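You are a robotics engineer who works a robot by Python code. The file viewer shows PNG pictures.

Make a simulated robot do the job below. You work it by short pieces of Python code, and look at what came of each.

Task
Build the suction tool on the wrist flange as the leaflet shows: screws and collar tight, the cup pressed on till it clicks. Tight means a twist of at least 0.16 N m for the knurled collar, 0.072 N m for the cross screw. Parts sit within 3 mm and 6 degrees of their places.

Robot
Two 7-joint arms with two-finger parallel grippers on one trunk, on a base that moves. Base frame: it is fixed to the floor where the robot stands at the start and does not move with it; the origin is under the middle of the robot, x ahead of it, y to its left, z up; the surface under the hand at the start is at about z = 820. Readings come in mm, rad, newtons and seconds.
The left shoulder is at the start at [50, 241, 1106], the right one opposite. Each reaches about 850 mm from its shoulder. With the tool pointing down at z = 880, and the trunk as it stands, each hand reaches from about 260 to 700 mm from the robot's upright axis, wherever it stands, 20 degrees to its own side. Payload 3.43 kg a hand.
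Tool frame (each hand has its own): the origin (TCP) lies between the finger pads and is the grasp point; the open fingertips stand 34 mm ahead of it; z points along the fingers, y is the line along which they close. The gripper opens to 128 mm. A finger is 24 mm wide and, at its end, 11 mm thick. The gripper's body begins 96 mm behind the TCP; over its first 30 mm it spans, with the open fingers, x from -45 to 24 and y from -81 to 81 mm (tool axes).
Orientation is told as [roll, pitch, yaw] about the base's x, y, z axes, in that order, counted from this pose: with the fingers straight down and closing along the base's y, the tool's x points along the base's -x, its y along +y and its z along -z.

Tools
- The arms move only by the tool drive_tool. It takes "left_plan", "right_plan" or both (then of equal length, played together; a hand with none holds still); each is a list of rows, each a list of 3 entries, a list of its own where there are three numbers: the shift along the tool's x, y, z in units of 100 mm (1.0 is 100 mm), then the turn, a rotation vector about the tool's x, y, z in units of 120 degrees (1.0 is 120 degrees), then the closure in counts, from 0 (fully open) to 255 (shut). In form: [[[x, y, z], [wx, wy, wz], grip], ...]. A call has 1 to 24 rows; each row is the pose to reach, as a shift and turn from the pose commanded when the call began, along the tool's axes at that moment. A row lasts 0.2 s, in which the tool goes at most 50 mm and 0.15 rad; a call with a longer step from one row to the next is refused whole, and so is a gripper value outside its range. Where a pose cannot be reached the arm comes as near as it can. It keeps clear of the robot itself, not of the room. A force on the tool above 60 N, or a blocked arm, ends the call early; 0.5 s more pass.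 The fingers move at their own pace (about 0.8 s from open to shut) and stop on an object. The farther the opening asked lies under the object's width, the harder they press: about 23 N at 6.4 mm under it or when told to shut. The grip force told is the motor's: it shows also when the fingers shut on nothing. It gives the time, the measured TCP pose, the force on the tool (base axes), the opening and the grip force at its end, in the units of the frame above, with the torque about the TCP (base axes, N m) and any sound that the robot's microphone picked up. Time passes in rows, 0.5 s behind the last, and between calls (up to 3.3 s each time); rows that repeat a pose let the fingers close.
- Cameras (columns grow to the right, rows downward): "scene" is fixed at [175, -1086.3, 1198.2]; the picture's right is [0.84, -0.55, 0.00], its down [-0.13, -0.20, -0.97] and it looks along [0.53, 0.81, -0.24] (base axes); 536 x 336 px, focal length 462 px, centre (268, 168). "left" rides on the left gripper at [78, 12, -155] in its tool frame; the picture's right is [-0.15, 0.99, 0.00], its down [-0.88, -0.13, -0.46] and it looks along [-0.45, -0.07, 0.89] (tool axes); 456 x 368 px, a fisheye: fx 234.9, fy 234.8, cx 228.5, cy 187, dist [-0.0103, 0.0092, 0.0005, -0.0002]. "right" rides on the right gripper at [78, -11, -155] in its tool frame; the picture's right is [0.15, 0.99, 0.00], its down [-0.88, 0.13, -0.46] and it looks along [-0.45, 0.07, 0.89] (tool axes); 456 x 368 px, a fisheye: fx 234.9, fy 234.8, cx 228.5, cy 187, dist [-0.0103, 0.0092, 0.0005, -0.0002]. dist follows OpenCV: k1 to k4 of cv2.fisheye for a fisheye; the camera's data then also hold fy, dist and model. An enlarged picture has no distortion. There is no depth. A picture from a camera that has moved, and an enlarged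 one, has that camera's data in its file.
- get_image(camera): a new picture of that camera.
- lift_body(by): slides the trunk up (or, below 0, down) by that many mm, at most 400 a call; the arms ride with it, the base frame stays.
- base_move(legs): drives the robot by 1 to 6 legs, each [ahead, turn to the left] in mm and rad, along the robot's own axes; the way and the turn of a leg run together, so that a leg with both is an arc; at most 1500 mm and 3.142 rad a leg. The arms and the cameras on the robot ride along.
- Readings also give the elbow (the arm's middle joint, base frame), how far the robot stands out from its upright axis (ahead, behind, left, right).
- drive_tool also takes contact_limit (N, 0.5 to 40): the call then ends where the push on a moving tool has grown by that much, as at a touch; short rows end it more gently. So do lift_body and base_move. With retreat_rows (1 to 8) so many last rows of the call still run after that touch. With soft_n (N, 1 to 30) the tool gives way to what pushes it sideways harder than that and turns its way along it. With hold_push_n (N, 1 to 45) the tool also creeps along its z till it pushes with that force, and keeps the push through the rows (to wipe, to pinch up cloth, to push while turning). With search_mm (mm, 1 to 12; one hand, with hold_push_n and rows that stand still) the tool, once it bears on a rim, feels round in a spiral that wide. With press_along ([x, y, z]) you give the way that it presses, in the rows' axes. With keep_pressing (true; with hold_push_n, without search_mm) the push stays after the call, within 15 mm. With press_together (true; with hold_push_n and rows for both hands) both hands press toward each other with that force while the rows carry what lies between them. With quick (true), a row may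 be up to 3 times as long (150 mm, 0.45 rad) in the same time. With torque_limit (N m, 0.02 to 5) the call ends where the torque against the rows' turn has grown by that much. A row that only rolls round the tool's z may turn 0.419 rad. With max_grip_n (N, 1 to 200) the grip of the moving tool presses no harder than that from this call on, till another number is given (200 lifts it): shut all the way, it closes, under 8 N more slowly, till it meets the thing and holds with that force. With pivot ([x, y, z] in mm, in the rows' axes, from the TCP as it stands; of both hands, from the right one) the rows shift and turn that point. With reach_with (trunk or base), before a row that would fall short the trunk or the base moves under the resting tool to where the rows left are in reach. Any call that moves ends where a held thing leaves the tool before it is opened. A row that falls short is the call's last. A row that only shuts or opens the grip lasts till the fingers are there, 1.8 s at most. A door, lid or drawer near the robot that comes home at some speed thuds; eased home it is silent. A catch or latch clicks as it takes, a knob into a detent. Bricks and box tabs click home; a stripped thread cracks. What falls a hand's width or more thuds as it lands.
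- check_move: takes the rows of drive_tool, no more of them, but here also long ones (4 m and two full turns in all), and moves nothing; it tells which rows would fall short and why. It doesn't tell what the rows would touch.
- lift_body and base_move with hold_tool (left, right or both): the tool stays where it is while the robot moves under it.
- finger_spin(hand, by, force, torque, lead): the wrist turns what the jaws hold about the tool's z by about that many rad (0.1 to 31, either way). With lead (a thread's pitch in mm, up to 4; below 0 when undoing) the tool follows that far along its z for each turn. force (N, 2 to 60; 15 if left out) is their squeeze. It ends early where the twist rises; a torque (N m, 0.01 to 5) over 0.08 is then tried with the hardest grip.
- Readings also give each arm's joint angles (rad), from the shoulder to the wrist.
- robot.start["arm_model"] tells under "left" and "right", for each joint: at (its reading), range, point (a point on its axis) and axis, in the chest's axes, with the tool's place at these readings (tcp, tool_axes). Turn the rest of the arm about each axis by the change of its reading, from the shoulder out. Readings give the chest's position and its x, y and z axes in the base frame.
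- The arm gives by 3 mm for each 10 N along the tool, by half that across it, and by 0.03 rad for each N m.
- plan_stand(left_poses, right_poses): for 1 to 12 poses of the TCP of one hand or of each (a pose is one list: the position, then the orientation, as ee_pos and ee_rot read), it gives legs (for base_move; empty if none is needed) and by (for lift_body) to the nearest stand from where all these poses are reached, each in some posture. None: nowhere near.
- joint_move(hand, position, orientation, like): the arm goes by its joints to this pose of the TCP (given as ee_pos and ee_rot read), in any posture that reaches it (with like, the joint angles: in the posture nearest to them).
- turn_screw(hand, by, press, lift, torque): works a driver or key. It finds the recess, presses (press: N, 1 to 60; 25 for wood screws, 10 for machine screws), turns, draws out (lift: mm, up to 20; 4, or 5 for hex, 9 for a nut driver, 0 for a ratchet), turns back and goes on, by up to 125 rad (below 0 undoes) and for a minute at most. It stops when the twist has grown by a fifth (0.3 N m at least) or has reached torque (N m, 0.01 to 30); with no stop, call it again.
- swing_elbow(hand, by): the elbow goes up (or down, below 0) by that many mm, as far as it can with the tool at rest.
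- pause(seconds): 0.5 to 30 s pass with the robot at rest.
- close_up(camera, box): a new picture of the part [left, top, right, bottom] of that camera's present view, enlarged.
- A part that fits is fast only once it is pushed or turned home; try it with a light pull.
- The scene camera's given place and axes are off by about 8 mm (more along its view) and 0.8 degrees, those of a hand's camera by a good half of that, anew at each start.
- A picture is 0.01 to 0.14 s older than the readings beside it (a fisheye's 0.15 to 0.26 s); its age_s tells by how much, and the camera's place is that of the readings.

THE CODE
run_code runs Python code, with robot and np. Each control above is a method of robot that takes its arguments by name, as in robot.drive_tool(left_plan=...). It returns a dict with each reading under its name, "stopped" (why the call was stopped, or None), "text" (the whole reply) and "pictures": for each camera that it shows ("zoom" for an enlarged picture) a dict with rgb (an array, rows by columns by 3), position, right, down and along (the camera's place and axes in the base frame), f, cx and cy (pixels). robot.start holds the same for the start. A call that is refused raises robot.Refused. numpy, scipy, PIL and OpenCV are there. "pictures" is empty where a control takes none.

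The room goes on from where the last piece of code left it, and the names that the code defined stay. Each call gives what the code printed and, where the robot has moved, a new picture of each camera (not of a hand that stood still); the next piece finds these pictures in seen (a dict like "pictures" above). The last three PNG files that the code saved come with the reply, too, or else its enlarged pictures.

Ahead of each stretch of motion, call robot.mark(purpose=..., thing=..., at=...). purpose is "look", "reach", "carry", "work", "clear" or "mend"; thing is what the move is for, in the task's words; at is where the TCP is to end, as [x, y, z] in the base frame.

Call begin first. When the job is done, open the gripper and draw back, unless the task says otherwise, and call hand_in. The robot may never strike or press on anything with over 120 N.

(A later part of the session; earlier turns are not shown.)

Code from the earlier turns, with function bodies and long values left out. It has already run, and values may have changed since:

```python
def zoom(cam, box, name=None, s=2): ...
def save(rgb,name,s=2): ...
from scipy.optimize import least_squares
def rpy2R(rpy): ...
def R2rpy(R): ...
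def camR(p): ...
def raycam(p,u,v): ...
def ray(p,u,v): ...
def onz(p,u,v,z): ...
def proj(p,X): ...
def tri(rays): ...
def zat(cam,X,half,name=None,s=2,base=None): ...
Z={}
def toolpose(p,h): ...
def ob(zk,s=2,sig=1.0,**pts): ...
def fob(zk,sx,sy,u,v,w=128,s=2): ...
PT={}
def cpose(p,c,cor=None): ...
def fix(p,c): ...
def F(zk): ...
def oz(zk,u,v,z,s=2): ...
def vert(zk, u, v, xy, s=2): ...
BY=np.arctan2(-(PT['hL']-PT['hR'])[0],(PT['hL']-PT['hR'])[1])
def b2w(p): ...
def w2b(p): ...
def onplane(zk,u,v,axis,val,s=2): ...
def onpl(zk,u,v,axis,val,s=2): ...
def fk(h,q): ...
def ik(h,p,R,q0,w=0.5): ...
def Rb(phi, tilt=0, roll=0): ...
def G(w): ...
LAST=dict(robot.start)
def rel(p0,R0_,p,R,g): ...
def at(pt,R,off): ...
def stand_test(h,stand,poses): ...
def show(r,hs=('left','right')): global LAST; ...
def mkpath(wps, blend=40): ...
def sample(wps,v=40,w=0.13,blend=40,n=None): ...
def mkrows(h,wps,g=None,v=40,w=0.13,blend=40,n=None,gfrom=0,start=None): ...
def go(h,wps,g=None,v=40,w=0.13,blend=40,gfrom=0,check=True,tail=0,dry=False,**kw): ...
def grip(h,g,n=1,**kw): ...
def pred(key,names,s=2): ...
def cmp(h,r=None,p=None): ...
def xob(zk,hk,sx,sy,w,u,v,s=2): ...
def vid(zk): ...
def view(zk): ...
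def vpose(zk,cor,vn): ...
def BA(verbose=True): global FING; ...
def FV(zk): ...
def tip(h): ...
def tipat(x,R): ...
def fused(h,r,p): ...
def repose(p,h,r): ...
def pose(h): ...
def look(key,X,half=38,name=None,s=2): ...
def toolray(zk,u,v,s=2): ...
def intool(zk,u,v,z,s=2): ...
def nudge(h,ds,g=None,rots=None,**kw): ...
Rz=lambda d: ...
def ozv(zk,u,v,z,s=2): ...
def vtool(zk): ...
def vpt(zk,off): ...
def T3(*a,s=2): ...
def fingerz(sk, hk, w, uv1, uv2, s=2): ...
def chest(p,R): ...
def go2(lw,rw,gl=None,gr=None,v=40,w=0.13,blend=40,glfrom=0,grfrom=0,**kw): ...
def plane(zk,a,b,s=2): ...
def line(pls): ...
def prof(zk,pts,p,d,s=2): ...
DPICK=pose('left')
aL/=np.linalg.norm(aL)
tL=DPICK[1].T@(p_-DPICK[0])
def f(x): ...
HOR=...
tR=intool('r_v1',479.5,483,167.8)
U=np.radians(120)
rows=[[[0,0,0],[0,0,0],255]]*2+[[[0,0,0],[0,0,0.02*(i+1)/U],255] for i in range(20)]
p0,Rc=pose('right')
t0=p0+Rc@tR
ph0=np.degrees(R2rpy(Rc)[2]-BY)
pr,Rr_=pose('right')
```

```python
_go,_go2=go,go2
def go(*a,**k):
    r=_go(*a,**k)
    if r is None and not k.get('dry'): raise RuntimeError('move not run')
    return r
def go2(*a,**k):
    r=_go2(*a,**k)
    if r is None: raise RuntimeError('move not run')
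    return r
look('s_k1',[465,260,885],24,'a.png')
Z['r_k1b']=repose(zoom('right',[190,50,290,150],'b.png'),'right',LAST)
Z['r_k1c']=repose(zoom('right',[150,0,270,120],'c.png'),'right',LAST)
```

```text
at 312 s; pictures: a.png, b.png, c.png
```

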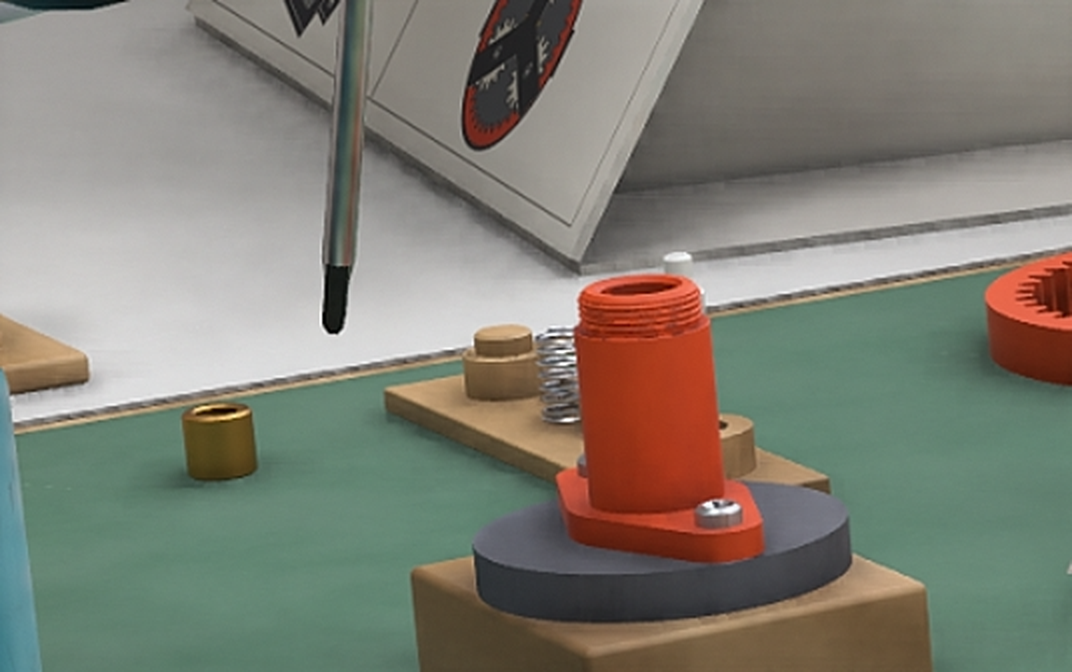

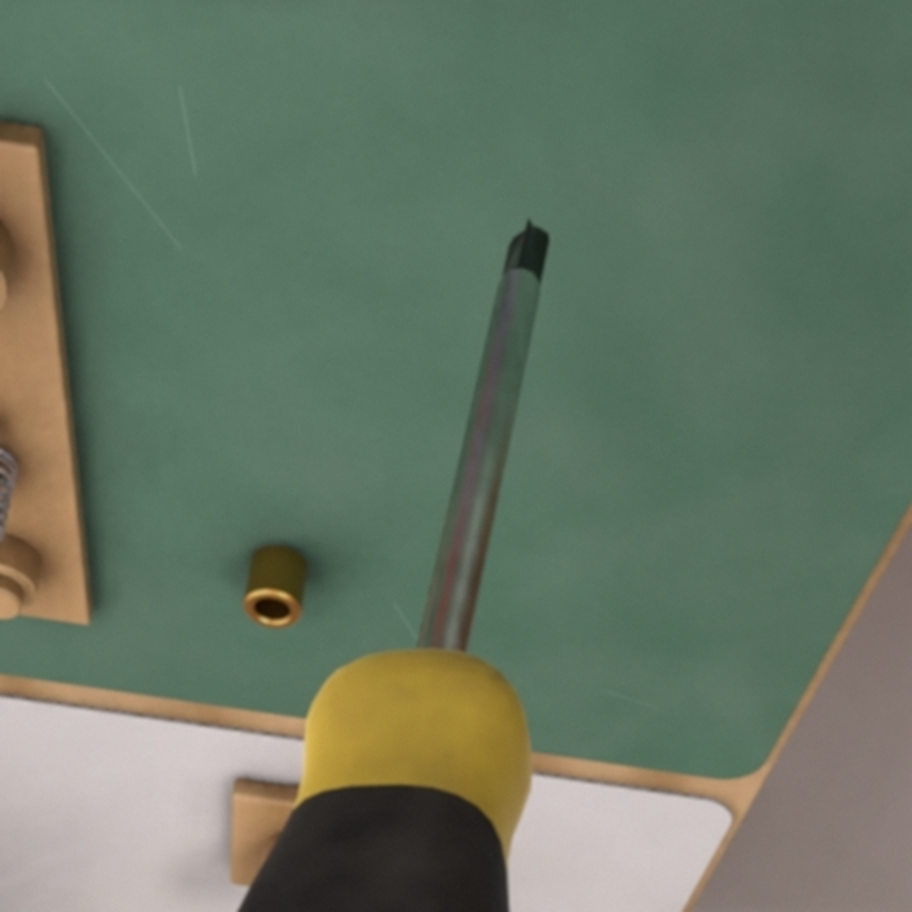

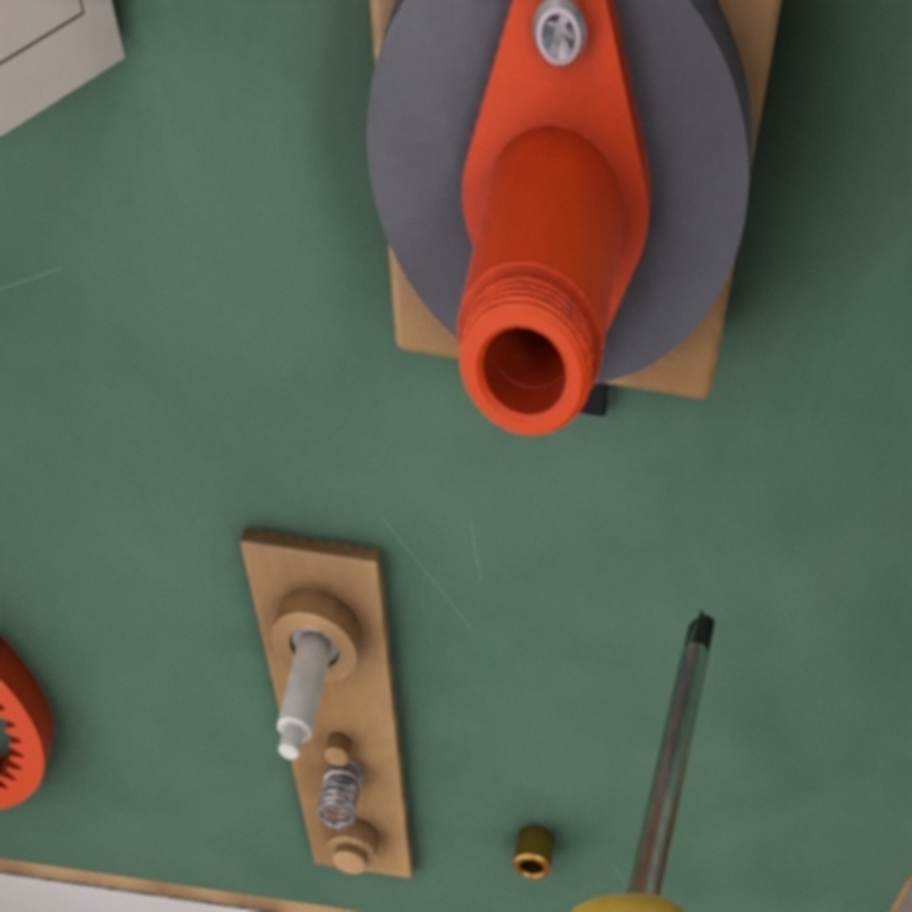

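```python
pr,Rr_=vtool('r_k1')
pls=[plane('s_k1',(357,0),(339,265)),plane('r_k1b',(522,274),(443,648))]
def f(x):
    t=x[:3]; a=np.array([x[3],x[4],1.]); a/=np.linalg.norm(a); yo=x[5]
    e=np.cross([0,1,0],a); e/=np.linalg.norm(e); e2=np.cross(a,e); W=lambda q: pr+Rr_@q
    rad=[q[1] for q in prof('r_k1',[(328,70),(503,90)],W(t),Rr_@a,1.5)]
    return np.r_[(proj(FV('r_k1b'),W(t))*2-[531,229])/2,(proj(FV('s_k1'),W(t))*2-[333,333])/3,(proj(FV('r_k1'),W(t-a*191+14*e+yo*e2))*1.5-[283,508])/5,
       [(n@W(t-a*70)-c)/0.7 for n,c in pls],(yo+2.4)/3]
so=least_squares(f,np.r_[70,10,150,.5,.1,-2]); print(so.x.round(3).tolist(),so.fun)
tR2=so.x[:3];aR2=np.r_[so.x[3:5],1];aR2/=np.linalg.norm(aR2)
print('tip',w2b(pr+Rr_@tR2),'axis',w2b(Rr_@aR2),np.degrees(np.arccos(aR2[2])),'pivot',tR2-aR2*tR2[0]/aR2[0])
print(prof('r_k1',[(328,70),(503,90),(320,128),(484,172),(176,596),(452,560)],pr+Rr_@tR2,Rr_@aR2,1.5))
```

```text
[91.7, 13.554, 146.699, 0.622, 0.104, -3.826] [-0.44 -0.62 -1.4  -0.89  0.11 -0.11  0.6   0.85 -0.48]
tip [464.21 180.11 891.77] axis [-0.08  0.23 -0.97] 32.23379272130842 pivot [ 0.   -1.74 -0.74]
[(-111.9, 12.8), (-108.0, 13.3), (-123.3, 11.7), (-124.7, 12.6), (-198.5, 13.9), (-186.7, 16.8)]
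at 312 s; pictures: none, as the robot has not moved
```

```python
def frame(a,y):
    y=np.array(y,float); y=y-a*(a@y); y/=np.linalg.norm(y); return np.stack([a,y,np.cross(a,y)],1)
aw=Rr_@aR2; tw=pr+Rr_@tR2
Rl2=frame(aw,Rr_[:,1])@frame(aL,[0,1,0]).T
pl2=tw-Rl2@tL; print(w2b(pl2),np.degrees(R2rpy(Rl2)))
robot.mark(purpose='reach',thing='cross screwdriver',at=pl2.tolist())
r=go('left',[(pl2-Rl2[:,2]*45,Rl2),(pl2,Rl2)],v=24,blend=25)
look('l_k2',tw-aw*65,60,'a.png');look('s_k2',tw-aw*45,16,'b.png');look('r_k2',tw-aw*60,45,'c.png')
```

```text
[471.31 184.97 976.54] [  6.02  37.74 103.42]
t 315.3 stopped: None
  > left joints allow a turn about the tool's z of: [2.094, -4.363]
  left [429.9, 265.4, 974.6] [0.104, 0.656, 1.803] F [0.4, -0.6, 0.7] T [0.0, 0.01, 0.04] w 24.2 gf 0.1 q [1.599, 1.091, -1.421, 1.922, -0.913, 1.412, -0.949] el [141.7, 513.8, 1115.3]
at 315 s; pictures: scene, left, a.png, b.png, c.png
```

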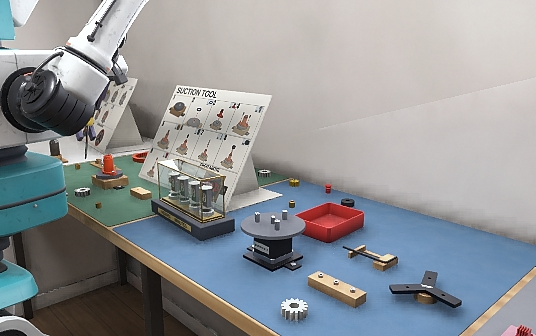

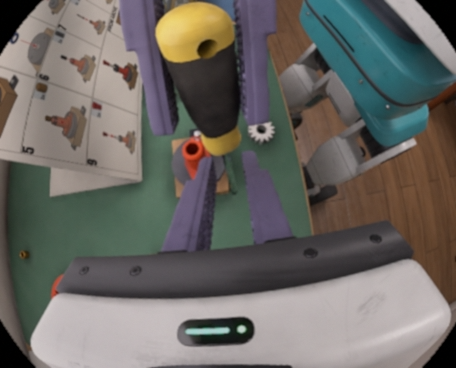

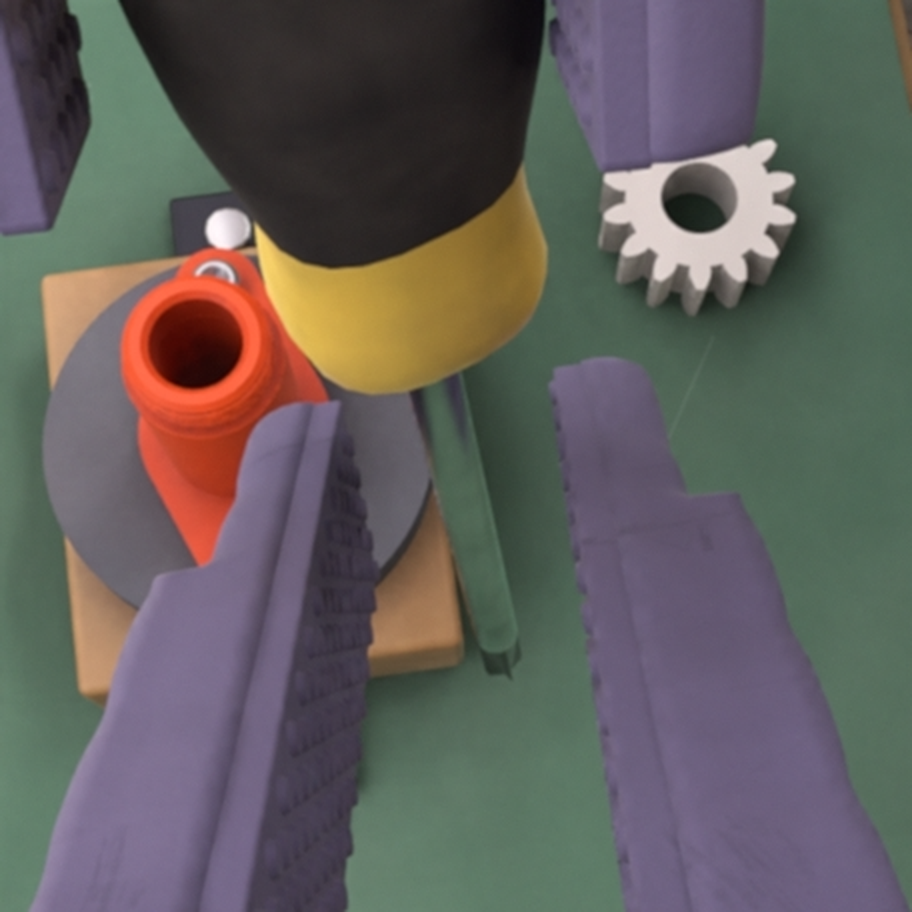

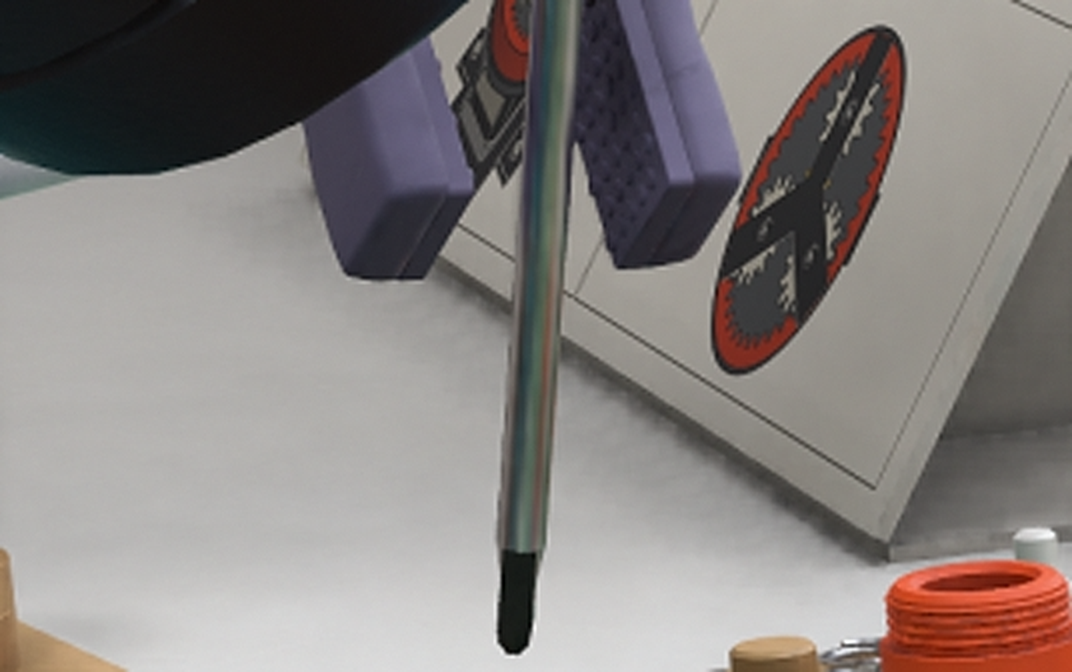

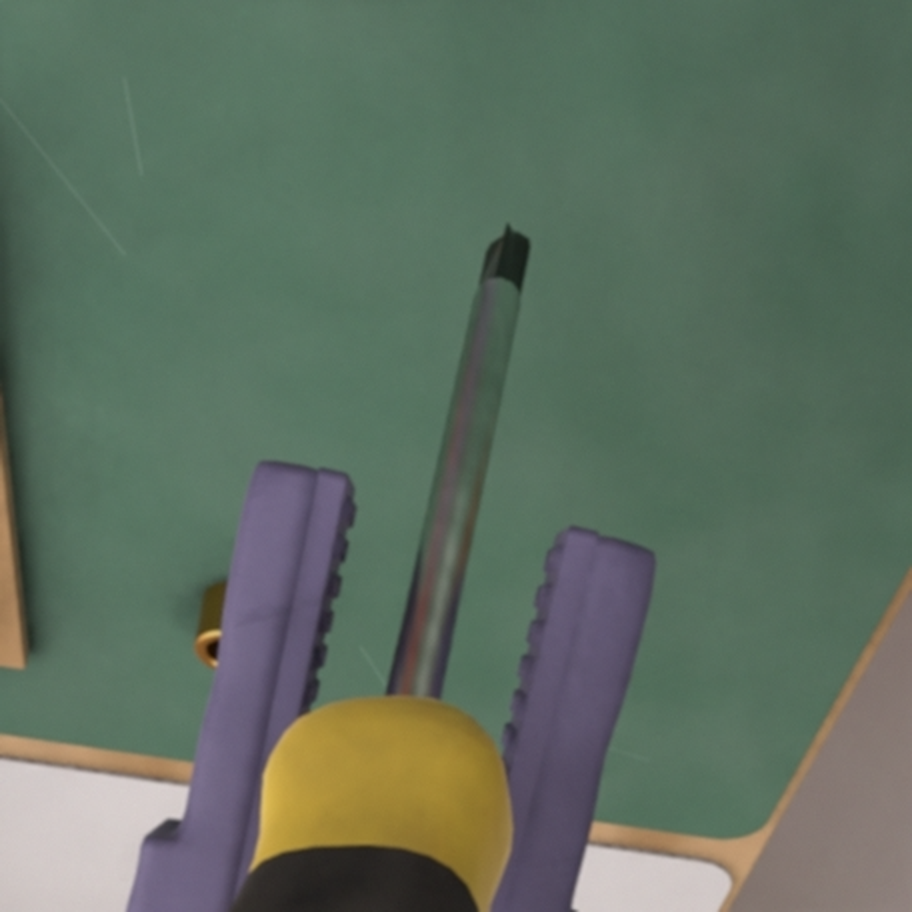

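```python
xob('s_k2','l_k2',1,1,24.2,473,193);xob('s_k2','l_k2',1,-1,24.2,669,183);xob('s_k2','l_k2',-1,1,24.2,424,279);xob('s_k2','l_k2',-1,-1,24.2,618,270)
xob('r_k2','l_k2',1,-1,24.2,351,473);xob('r_k2','l_k2',1,1,24.2,571,525)
ob('s_k2',k2t=(514,654));ob('r_k2',k2t=(511,233));ob('l_k2',k2t=(505,673),tube=(194,344),gear=(699,197))
ob('r_k1c',tube=(523,375),plg=(288,751))
BA(['k2t','tube'])
pl,Rl=vtool('l_k2'); pr,Rr_=vtool('r_k2'); t_=Rl.T@(PT['k2t']-pl); h_=Rl.T@(pr+Rr_@(tR2-aR2*174)-pl); a_=(t_-h_)/np.linalg.norm(t_-h_)
print(t_,a_,'at x=0',t_-a_*t_[0]/a_[0],'| before',tL,aL,tL-aL*tL[0]/aL[0])
```

```text
scene [-2.62  1.23 -8.47] [-0.68 -0.44 -0.03] sd [1.72 1.81 1.89] [0.09 0.07 0.09]
left [ 0.45  2.45 -1.47] [ 0.24 -0.39  0.55] sd [0.38 0.46 0.47] [0.11 0.1  0.06]
right [ 2.6  -2.61  3.6 ] [ 0.08 -0.13 -0.64] sd [0.32 0.45 0.46] [0.12 0.08 0.06]
fing [11.72  0.8  33.65] cost 88.1
big [('r_f1', -1, 2.9), ('l_t4', 'r_t4', 3.0), ('l_t4', 'r_t4', 3.2)]
tube [474.88 212.02 903.64] [0.27 0.33 0.51]
k2t [424.84 259.7  890.49] [0.31 0.46 0.56]
[-49.02  -0.88  71.21] [-0.78 -0.    0.63] at x=0 [ 0.   -0.86 31.7 ] | before [-48.35   0.    70.15] [-0.78  0.    0.63] [ 0.    0.   31.27]
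at 315 s; pictures: none, as the robot has not moved
```

```python
r=grip('left',255,max_grip_n=200); print(r['right_ft_force'])
assert 4<r['left_gripper_width']<7 and r['left_grasp_force']>15
pr,Rr_=pose('right')
robot.mark(purpose='clear',thing='cross screwdriver',at=(pr-Rr_[:,2]*70).tolist())
r=grip('right',G(54))
r=go('right',[(pr-Rr_[:,2]*70,Rr_)],v=24)
print(r['left_gripper_width'],r['left_grasp_force'])
fi=PT['filt'].copy(); Rf=Rb(190); print(fi)
go('right',[tipat(b2w([440,-20,1000]),Rb(150,12)),tipat([fi[0],fi[1],885],Rf),tipat([fi[0],fi[1],845],Rf)],g=G(24),dry=True)
```

```text
t 316.0 stopped: None
  > left joints allow a turn about the tool's z of: [2.094, -4.363]
  left [430.2, 265.3, 974.5] [0.104, 0.659, 1.802] F [0.9, -0.4, -0.2] T [-0.05, -0.03, 0.0] w 5.0 gf 22.7 q [1.599, 1.091, -1.421, 1.922, -0.913, 1.41, -0.949] el [142.9, 514.4, 1114.6]
   left_mean force [0.22, 0.1, -0.09]
[-0.7, -0.4, -1.1]
t 316.8 stopped: None
  > right joints allow a turn about the tool's z of: [1.396, -6.283]
  right [444.0, 223.2, 1060.2] [-0.002, -0.788, 1.723] F [0.3, -0.9, -0.2] T [-0.01, 0.01, 0.01] w 53.8 gf 0.0 q [2.545, 0.244, -2.129, 2.016, -0.628, 0.307, 3.028] el [484.0, -212.7, 1352.1]
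   right_mean force [-0.43, 0.09, -0.16]
t 318.2 stopped: None
  > right joints allow a turn about the tool's z of: [0.873, -6.283]
  right [450.1, 171.8, 1108.7] [-0.002, -0.789, 1.723] F [0.0, 0.2, -0.7] T [0.02, -0.05, -0.01] w 53.8 gf 0.0 q [2.688, 0.419, -2.149, 2.077, -0.431, 0.449, 2.85] el [469.7, -278.6, 1362.8]
5.0 22.6
[398.76  24.57 832.75]
18 every row is in reach
at 318 s; pictures: scene, right, left
```

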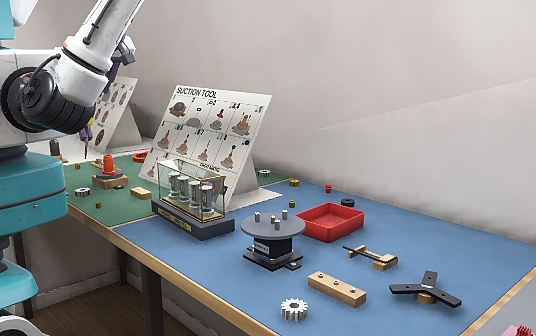

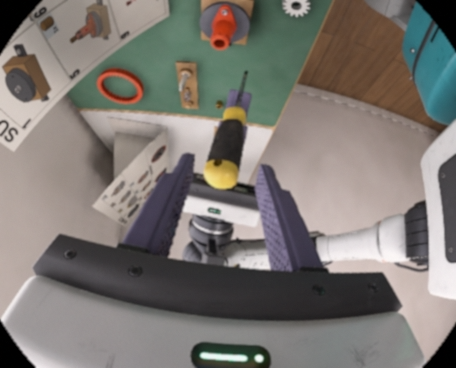

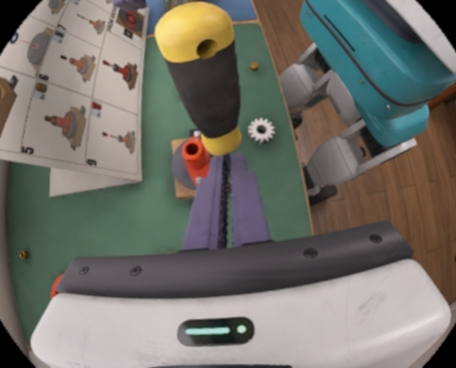

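```python
robot.mark(purpose='carry',thing='cross screwdriver',at=DPICK[0].tolist())
r=go2([at(b2w([472,250,925]),Rb(92,-32),tL),at(b2w([505,520,960]),Rb(92,3),tL),at(b2w([536,790,935]),Rb(92.6,30),tL),(DPICK[0]+[0,0,12],DPICK[1])],
      [tipat(b2w([440,-20,1000]),Rb(150,12)),tipat([fi[0],fi[1],885],Rf),tipat([fi[0],fi[1],843],Rf)],gr=G(24),grfrom=6,v=38,blend=50)
look('r_f1a',fi,38,'a.png',1.5);look('s_f1a',fi+[0,0,5],14,'b.png',1.5);look('s_d5',b2w([543,750,840]),14,'c.png',1.5);pred('r_f1a',['filt'],1.5)
```

```text
t 322.4 stopped: None
  > left joints allow a turn about the tool's z of: [1.047, -4.887]
  > right joints allow a turn about the tool's z of: [2.269, -4.887]
  left [403.9, 824.8, 867.7] [-0.004, -0.611, 1.796] F [-0.1, 1.0, -0.7] T [0.02, 0.03, -0.02] w 5.0 gf 23.1 q [1.517, 0.892, -1.672, 0.681, -2.07, 1.243, -1.841] el [201.9, 502.6, 1093.0]
  right [399.6, 26.7, 877.4] [0.005, -0.002, -2.795] F [-0.2, 0.5, -0.7] T [0.0, -0.02, -0.03] w 23.7 gf 0.1 q [2.283, 0.164, -2.086, 2.321, -1.192, 0.873, 1.895] el [532.2, -167.9, 1299.0]
r_f1a {'filt': (352.5, 352.0)}
at 322 s; pictures: scene, right, left, a.png, b.png, c.png
```

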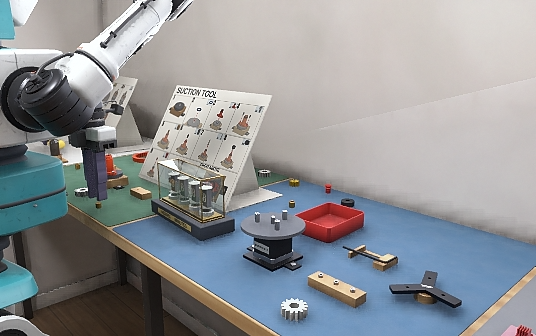

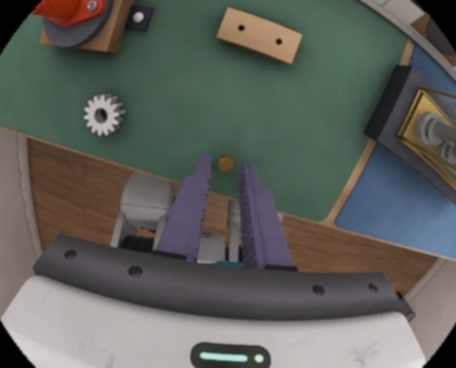

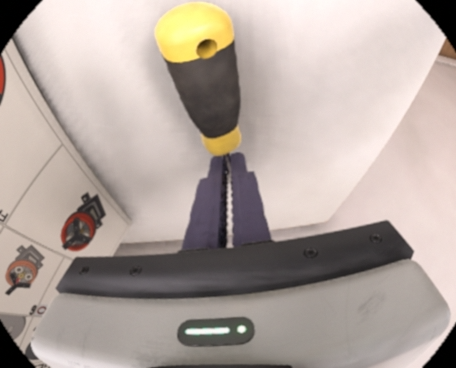

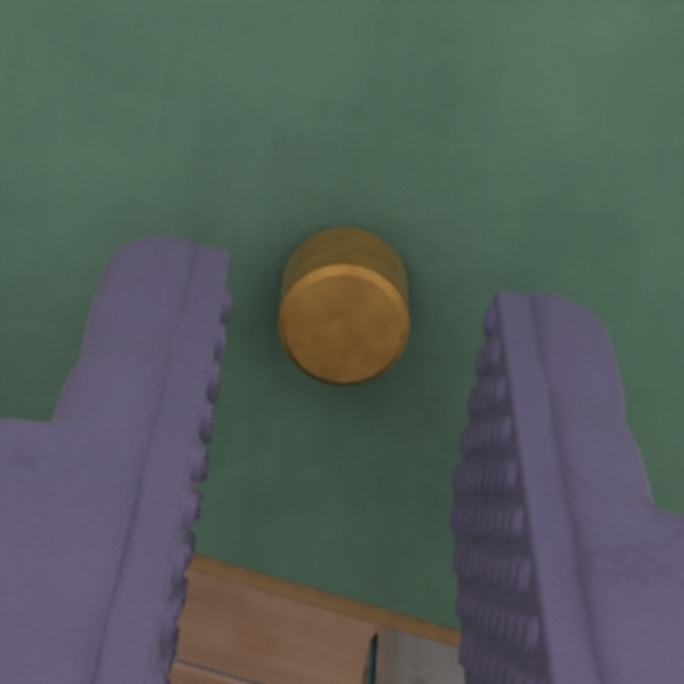

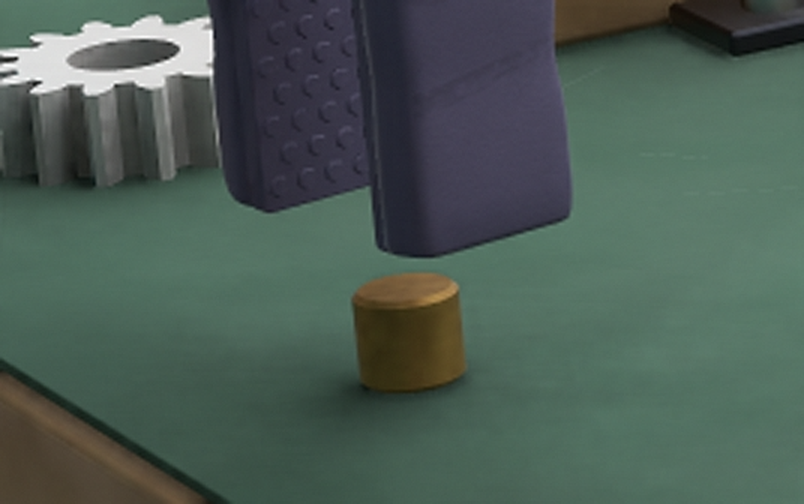

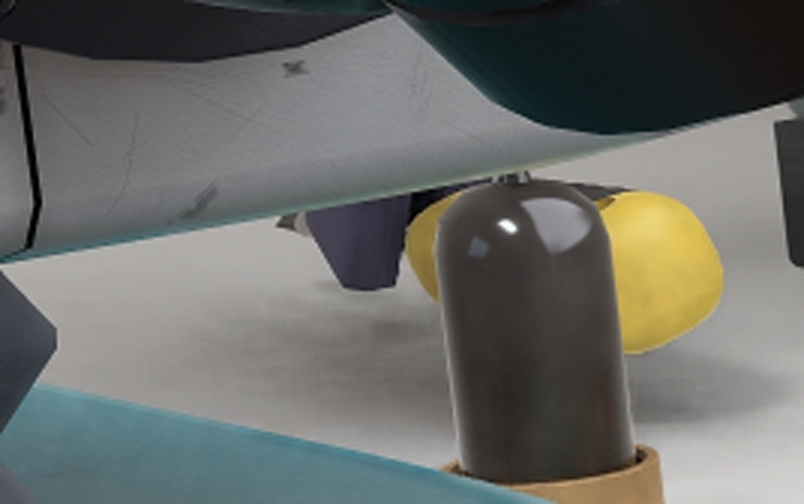

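```python
t0=tip('left'); Rd2=Rb(92.6,36.3)
r=go('left',[tipat([t0[0],t0[1],827.0],Rd2)],v=5,contact_limit=2.5)
print(w2b(tip('left')))
assert tip('left')[2]<830
robot.mark(purpose='clear',thing='cross screwdriver',at=[405,815,915])
r=grip('left',G(19),n=4)
look('s_d6',b2w([543,750,840]),14,'c.png',1.5)
```

```text
t 323.7 stopped: None
  > left joints allow a turn about the tool's z of: [1.222, -4.887]
  left [404.1, 824.5, 854.0] [-0.001, -0.629, 1.793] F [1.1, -0.1, -1.1] T [0.03, 0.01, -0.01] w 5.0 gf 22.9 q [1.491, 0.885, -1.682, 0.681, -2.084, 1.218, -1.812] el [204.0, 499.2, 1087.1]
[543.94 759.47 827.48]
t 324.8 stopped: None
  > left joints allow a turn about the tool's z of: [1.222, -4.887]
  left [404.9, 824.2, 854.4] [0.005, -0.637, 1.789] F [0.3, 0.1, 2.7] T [0.04, -0.01, -0.01] w 19.2 gf 0.1 q [1.489, 0.881, -1.686, 0.681, -2.091, 1.22, -1.806] el [205.8, 500.9, 1088.1]
   left_mean force [-0.06, -0.2, 2.1]
at 325 s; pictures: scene, left, c.png
```

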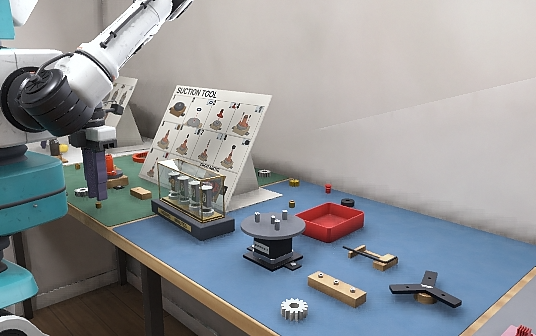

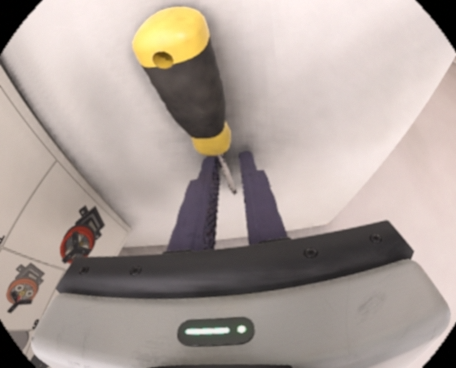

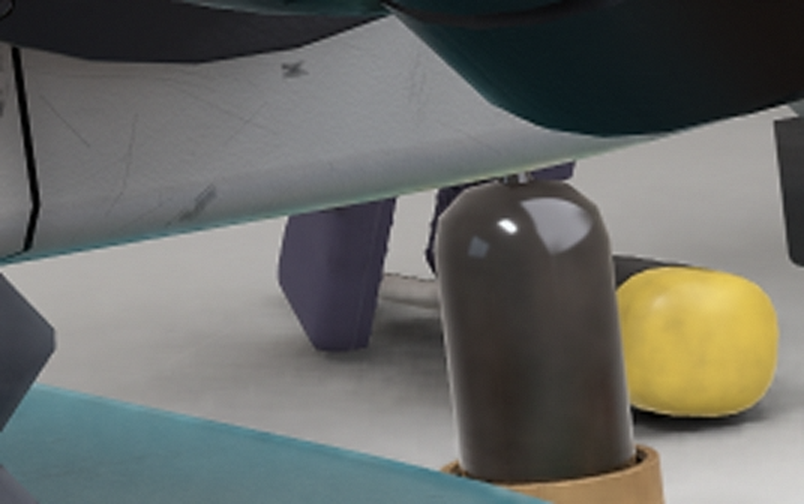

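```python
ob('r_f1a',s=1.5,filt=(344,326)); xob('s_f1a','r_f1a',-1,-1,23.7,270,213,1.5); fob('r_f1a',1,-1,230,249,23.7,1.5);fob('r_f1a',1,1,496,292,23.7,1.5)
BA(['filt'])
d=PT['filt']-vpt('r_f1a',[0,0,33.7]); print(d)
robot.mark(purpose='reach',thing='brass filter',at=[399,25,861])
dz=d[2]-6.3
r=nudge('right',[[d[0],d[1],dz*.35],[d[0],d[1],dz*.75],[d[0],d[1],dz]])
r=grip('right',255,max_grip_n=15)
look('r_f2a',fi,38,'a.png',1.5);look('s_f2a',fi+[0,0,5],14,'b.png',1.5);print(tip('right'))
save(robot.get_image(camera='left')['pictures']['left']['rgb'],'c.png',1.5)
```

```text
scene [-2.66  1.37 -8.82] [-0.67 -0.44 -0.04] sd [1.7  1.68 1.82] [0.08 0.07 0.09]
left [ 0.38  2.45 -1.45] [ 0.23 -0.37  0.55] sd [0.38 0.46 0.47] [0.11 0.1  0.06]
right [ 2.56 -2.66  3.66] [ 0.05 -0.12 -0.66] sd [0.31 0.45 0.46] [0.12 0.08 0.06]
fing [11.68  0.81 33.65] cost 96.4
big [('r_f1', -1, 3.5), ('l_t4', 'r_t4', 2.9), ('l_t4', 'r_t4', 3.1)]
filt [399.45  25.21 832.04] [0.39 0.49 0.7 ]
[  0.53   0.65 -11.93]
t 325.9 stopped: None
  > right joints allow a turn about the tool's z of: [2.094, -4.887]
  right [399.7, 26.4, 861.0] [0.005, 0.0, -2.795] F [-0.8, 1.2, -0.6] T [0.0, -0.03, 0.01] w 23.7 gf 0.1 q [2.267, 0.12, -2.135, 2.316, -1.241, 0.819, 1.927] el [527.8, -154.6, 1295.7]
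t 327.0 stopped: None
  > right joints allow a turn about the tool's z of: [2.094, -4.887]
  right [399.8, 26.2, 861.0] [0.0, 0.0, -2.786] F [0.7, 0.4, 0.2] T [-0.01, -0.04, 0.01] w 12.3 gf 13.1 q [2.265, 0.122, -2.133, 2.316, -1.243, 0.82, 1.918] el [529.4, -155.3, 1297.9]
   right_mean force [0.03, 0.38, 0.06]
[399.81  26.44 826.66]
at 327 s; pictures: scene, right, a.png, b.png, c.png
```

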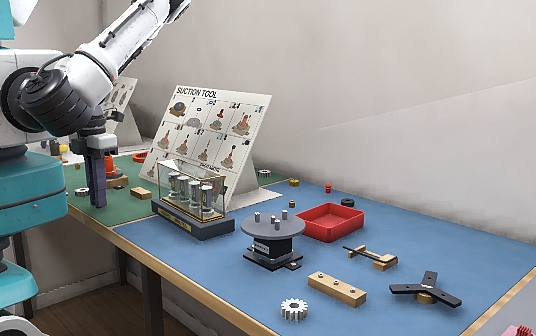

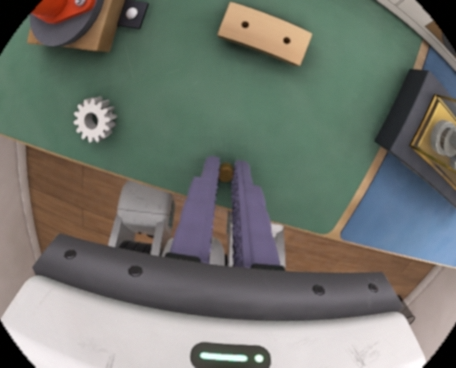

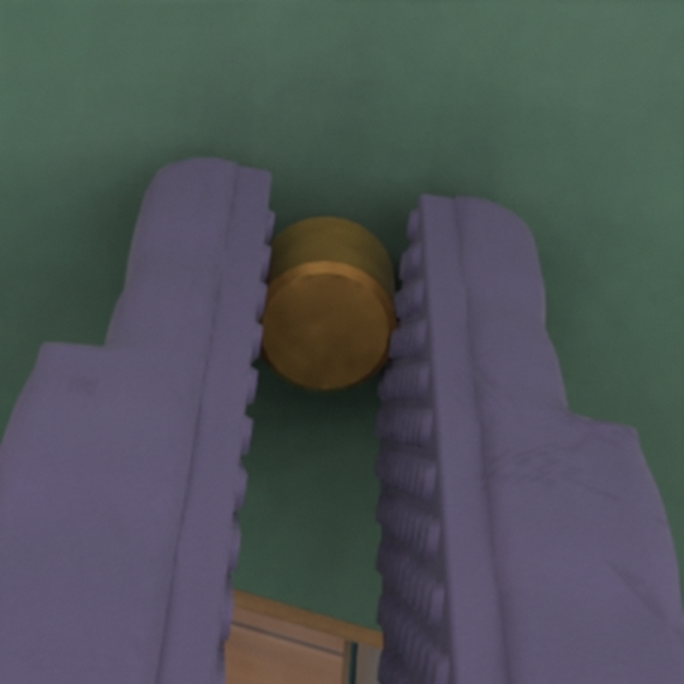

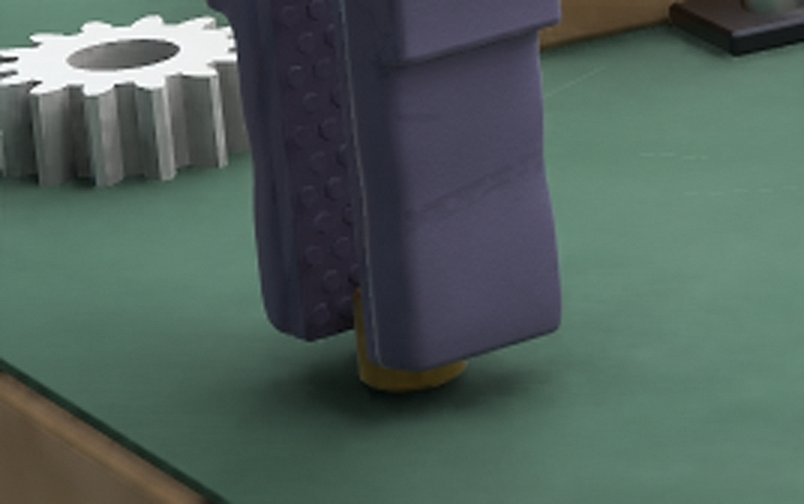

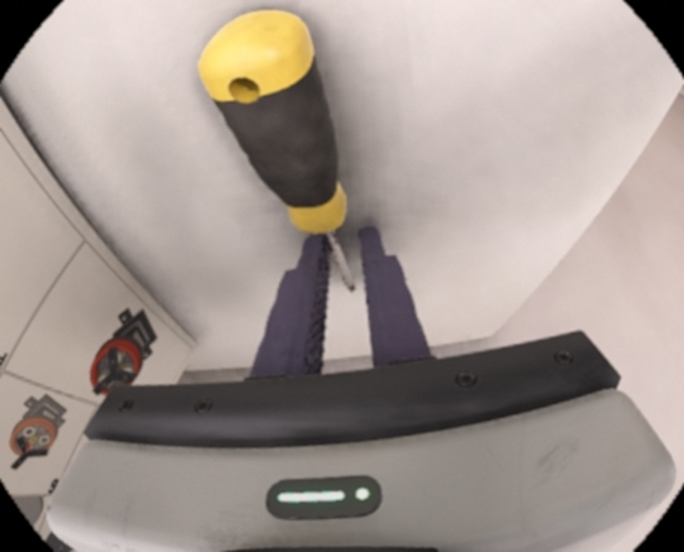

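```python
Z['l_d7']=repose(zoom('left',[110,0,270,160],'a.png'),'left',LAST)
look('s_d7',b2w([550,650,840]),14,'b.png',2)
look('l_d7b',b2w([543,790,828]),40,'c.png',1.5)
```

```text
at 327 s; pictures: a.png, b.png, c.png
```

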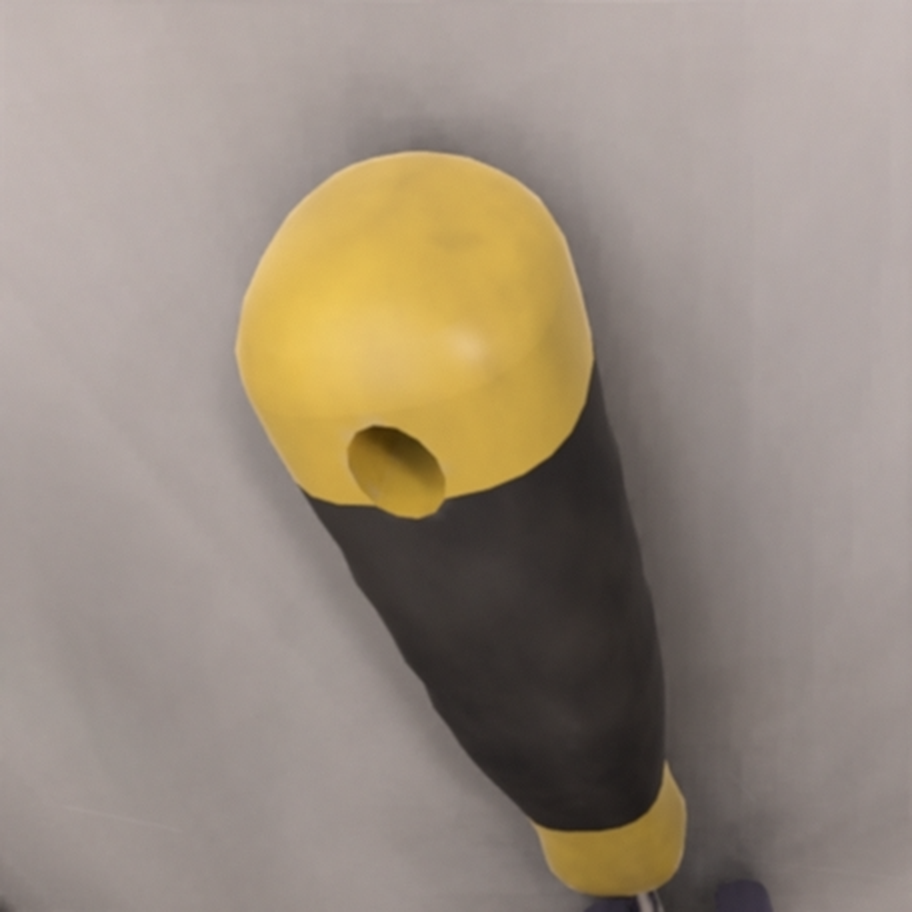

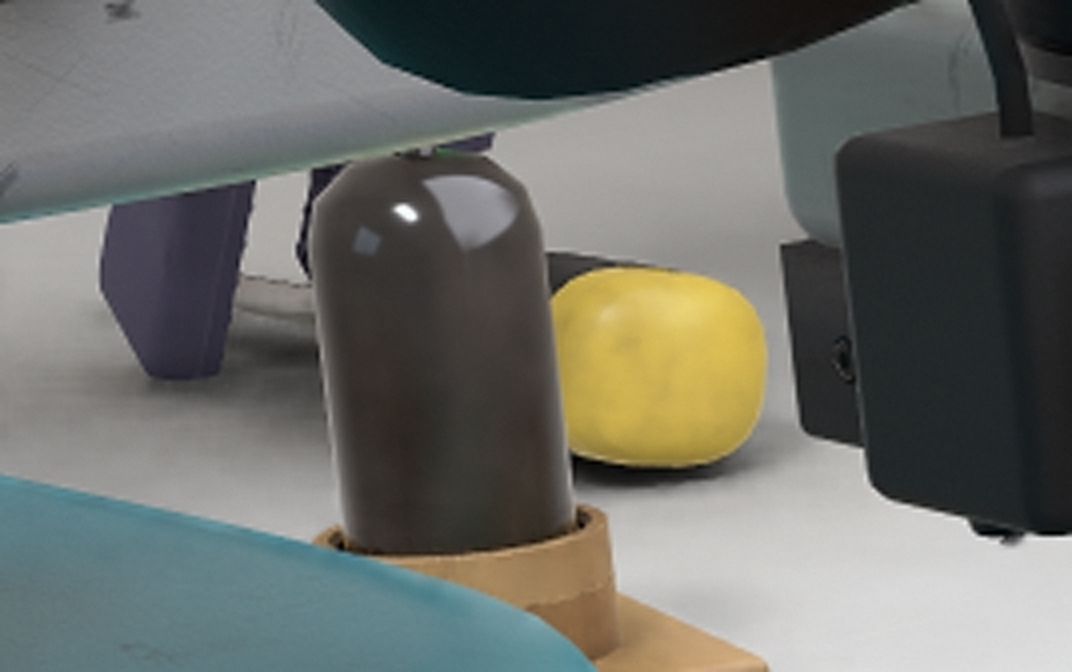

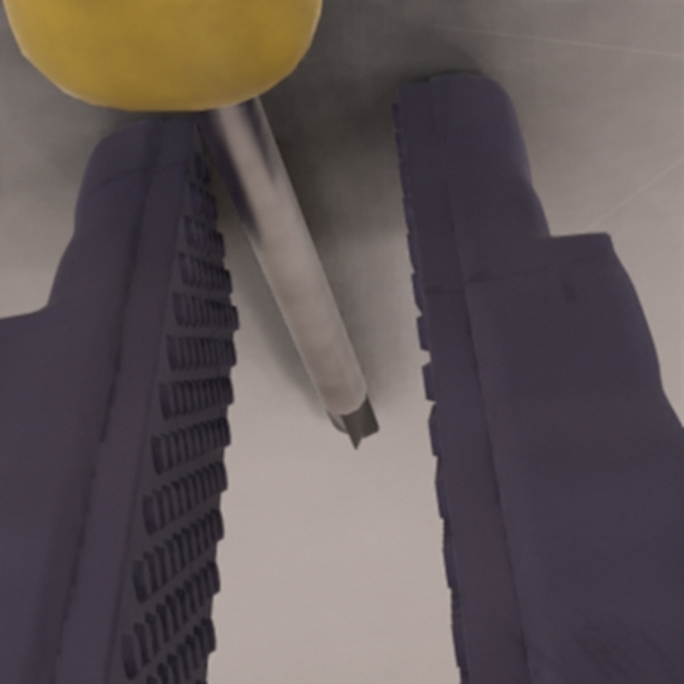

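```python
def rollof(zk,hole,Lpts,Rpts):
    o=w2b(FV(zk)['position']); h=w2b(ozv(zk,*hole,851))
    def side(pts):
        P=np.array([w2b(ozv(zk,u,v,837)) for u,v in pts]); k=np.polyfit(P[:,1],P[:,0],1); return np.polyval(k,h[1]),k[0]
    (a,ka),(b,kb)=side(Lpts),side(Rpts); H=o[2]-837
    c=o[0]+H*np.tan((np.arctan((a-o[0])/H)+np.arctan((b-o[0])/H))/2)
    print(zk,'hole',h,'axis u',round(c,1),'width',round(a-b,1),'roll',np.degrees(np.arcsin((h[0]-c)/14.5)).round(1),'yaw',np.degrees((ka+kb)/2).round(1))
rollof('l_d1',(406,293),[(240,270),(265,328),(305,435),(348,550)],[(525,235),(543,340),(564,470)])
rollof('l_d7',(396,472),[(298,486),(342,550),(410,665),(432,705)],[(594,365),(622,470),(650,590)])
```

```text
l_d1 hole [548.78 629.72 851.  ] axis u 551.6 width 32.8 roll -11.1 yaw -3.8
l_d7 hole [562.83 631.92 851.  ] axis u 560.1 width 35.0 roll 10.8 yaw -6.4
at 327 s; pictures: none, as the robot has not moved
```

```python
zt=33.7-(832.2-tip('right')[2]); o=intool('r_f2a',327,329,zt,1.5); print(o); OFFF=np.array([o[0],o[1],zt+12]); tube=PT['tube'].copy()
Rf2=Rb(232)
robot.mark(purpose='carry',thing='brass filter',at=at(tube-[0,0,5],Rf2,OFFF)[0].tolist())
tl=tip('left'); p0,Rc=pose('right'); f0=p0+Rc@OFFF; Rsp=Rb(90)
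r=go2([tipat(tl+[0.5,0,45],Rd2),tipat(b2w([560,660,935]),Rb(91,22)),tipat(b2w([576,440,905]),Rsp)],
      [at(f0+[0,0,60],Rc,OFFF),at(tube+[-10,-25,35],Rf2,OFFF),at(tube+[0,0,4],Rf2,OFFF)],gl=G(23),glfrom=4,v=28,blend=25)
look('r_f3',tube+[0,0,4],38,'a.png');look('s_f3',tube+[0,0,0],14,'b.png');look('l_f3',[507,428,840],38,'c.png',1.5)
```

```text
[-1.13  0.25 28.16]
t 330.4 stopped: None
  > left joints allow a turn about the tool's z of: [1.571, -4.363]
  > right joints allow a turn about the tool's z of: [2.094, -3.84]
  left [489.3, 536.6, 938.9] [-0.001, 0.0, 1.755] F [-0.8, 0.4, 0.0] T [0.0, -0.02, 0.02] w 23.1 gf 0.0 q [1.677, 0.925, -1.515, 1.292, -1.548, 1.721, -1.431] el [194.6, 502.8, 1129.9]
  right [476.2, 212.1, 946.2] [0.003, 0.003, -2.06] F [0.7, -0.1, 0.1] T [-0.01, -0.02, 0.05] w 12.3 gf 13.2 q [2.035, -0.099, -1.847, 1.429, -1.056, 1.349, 0.737] el [532.5, -79.1, 1235.3]
at 330 s; pictures: scene, right, left, a.png, b.png, c.png
```

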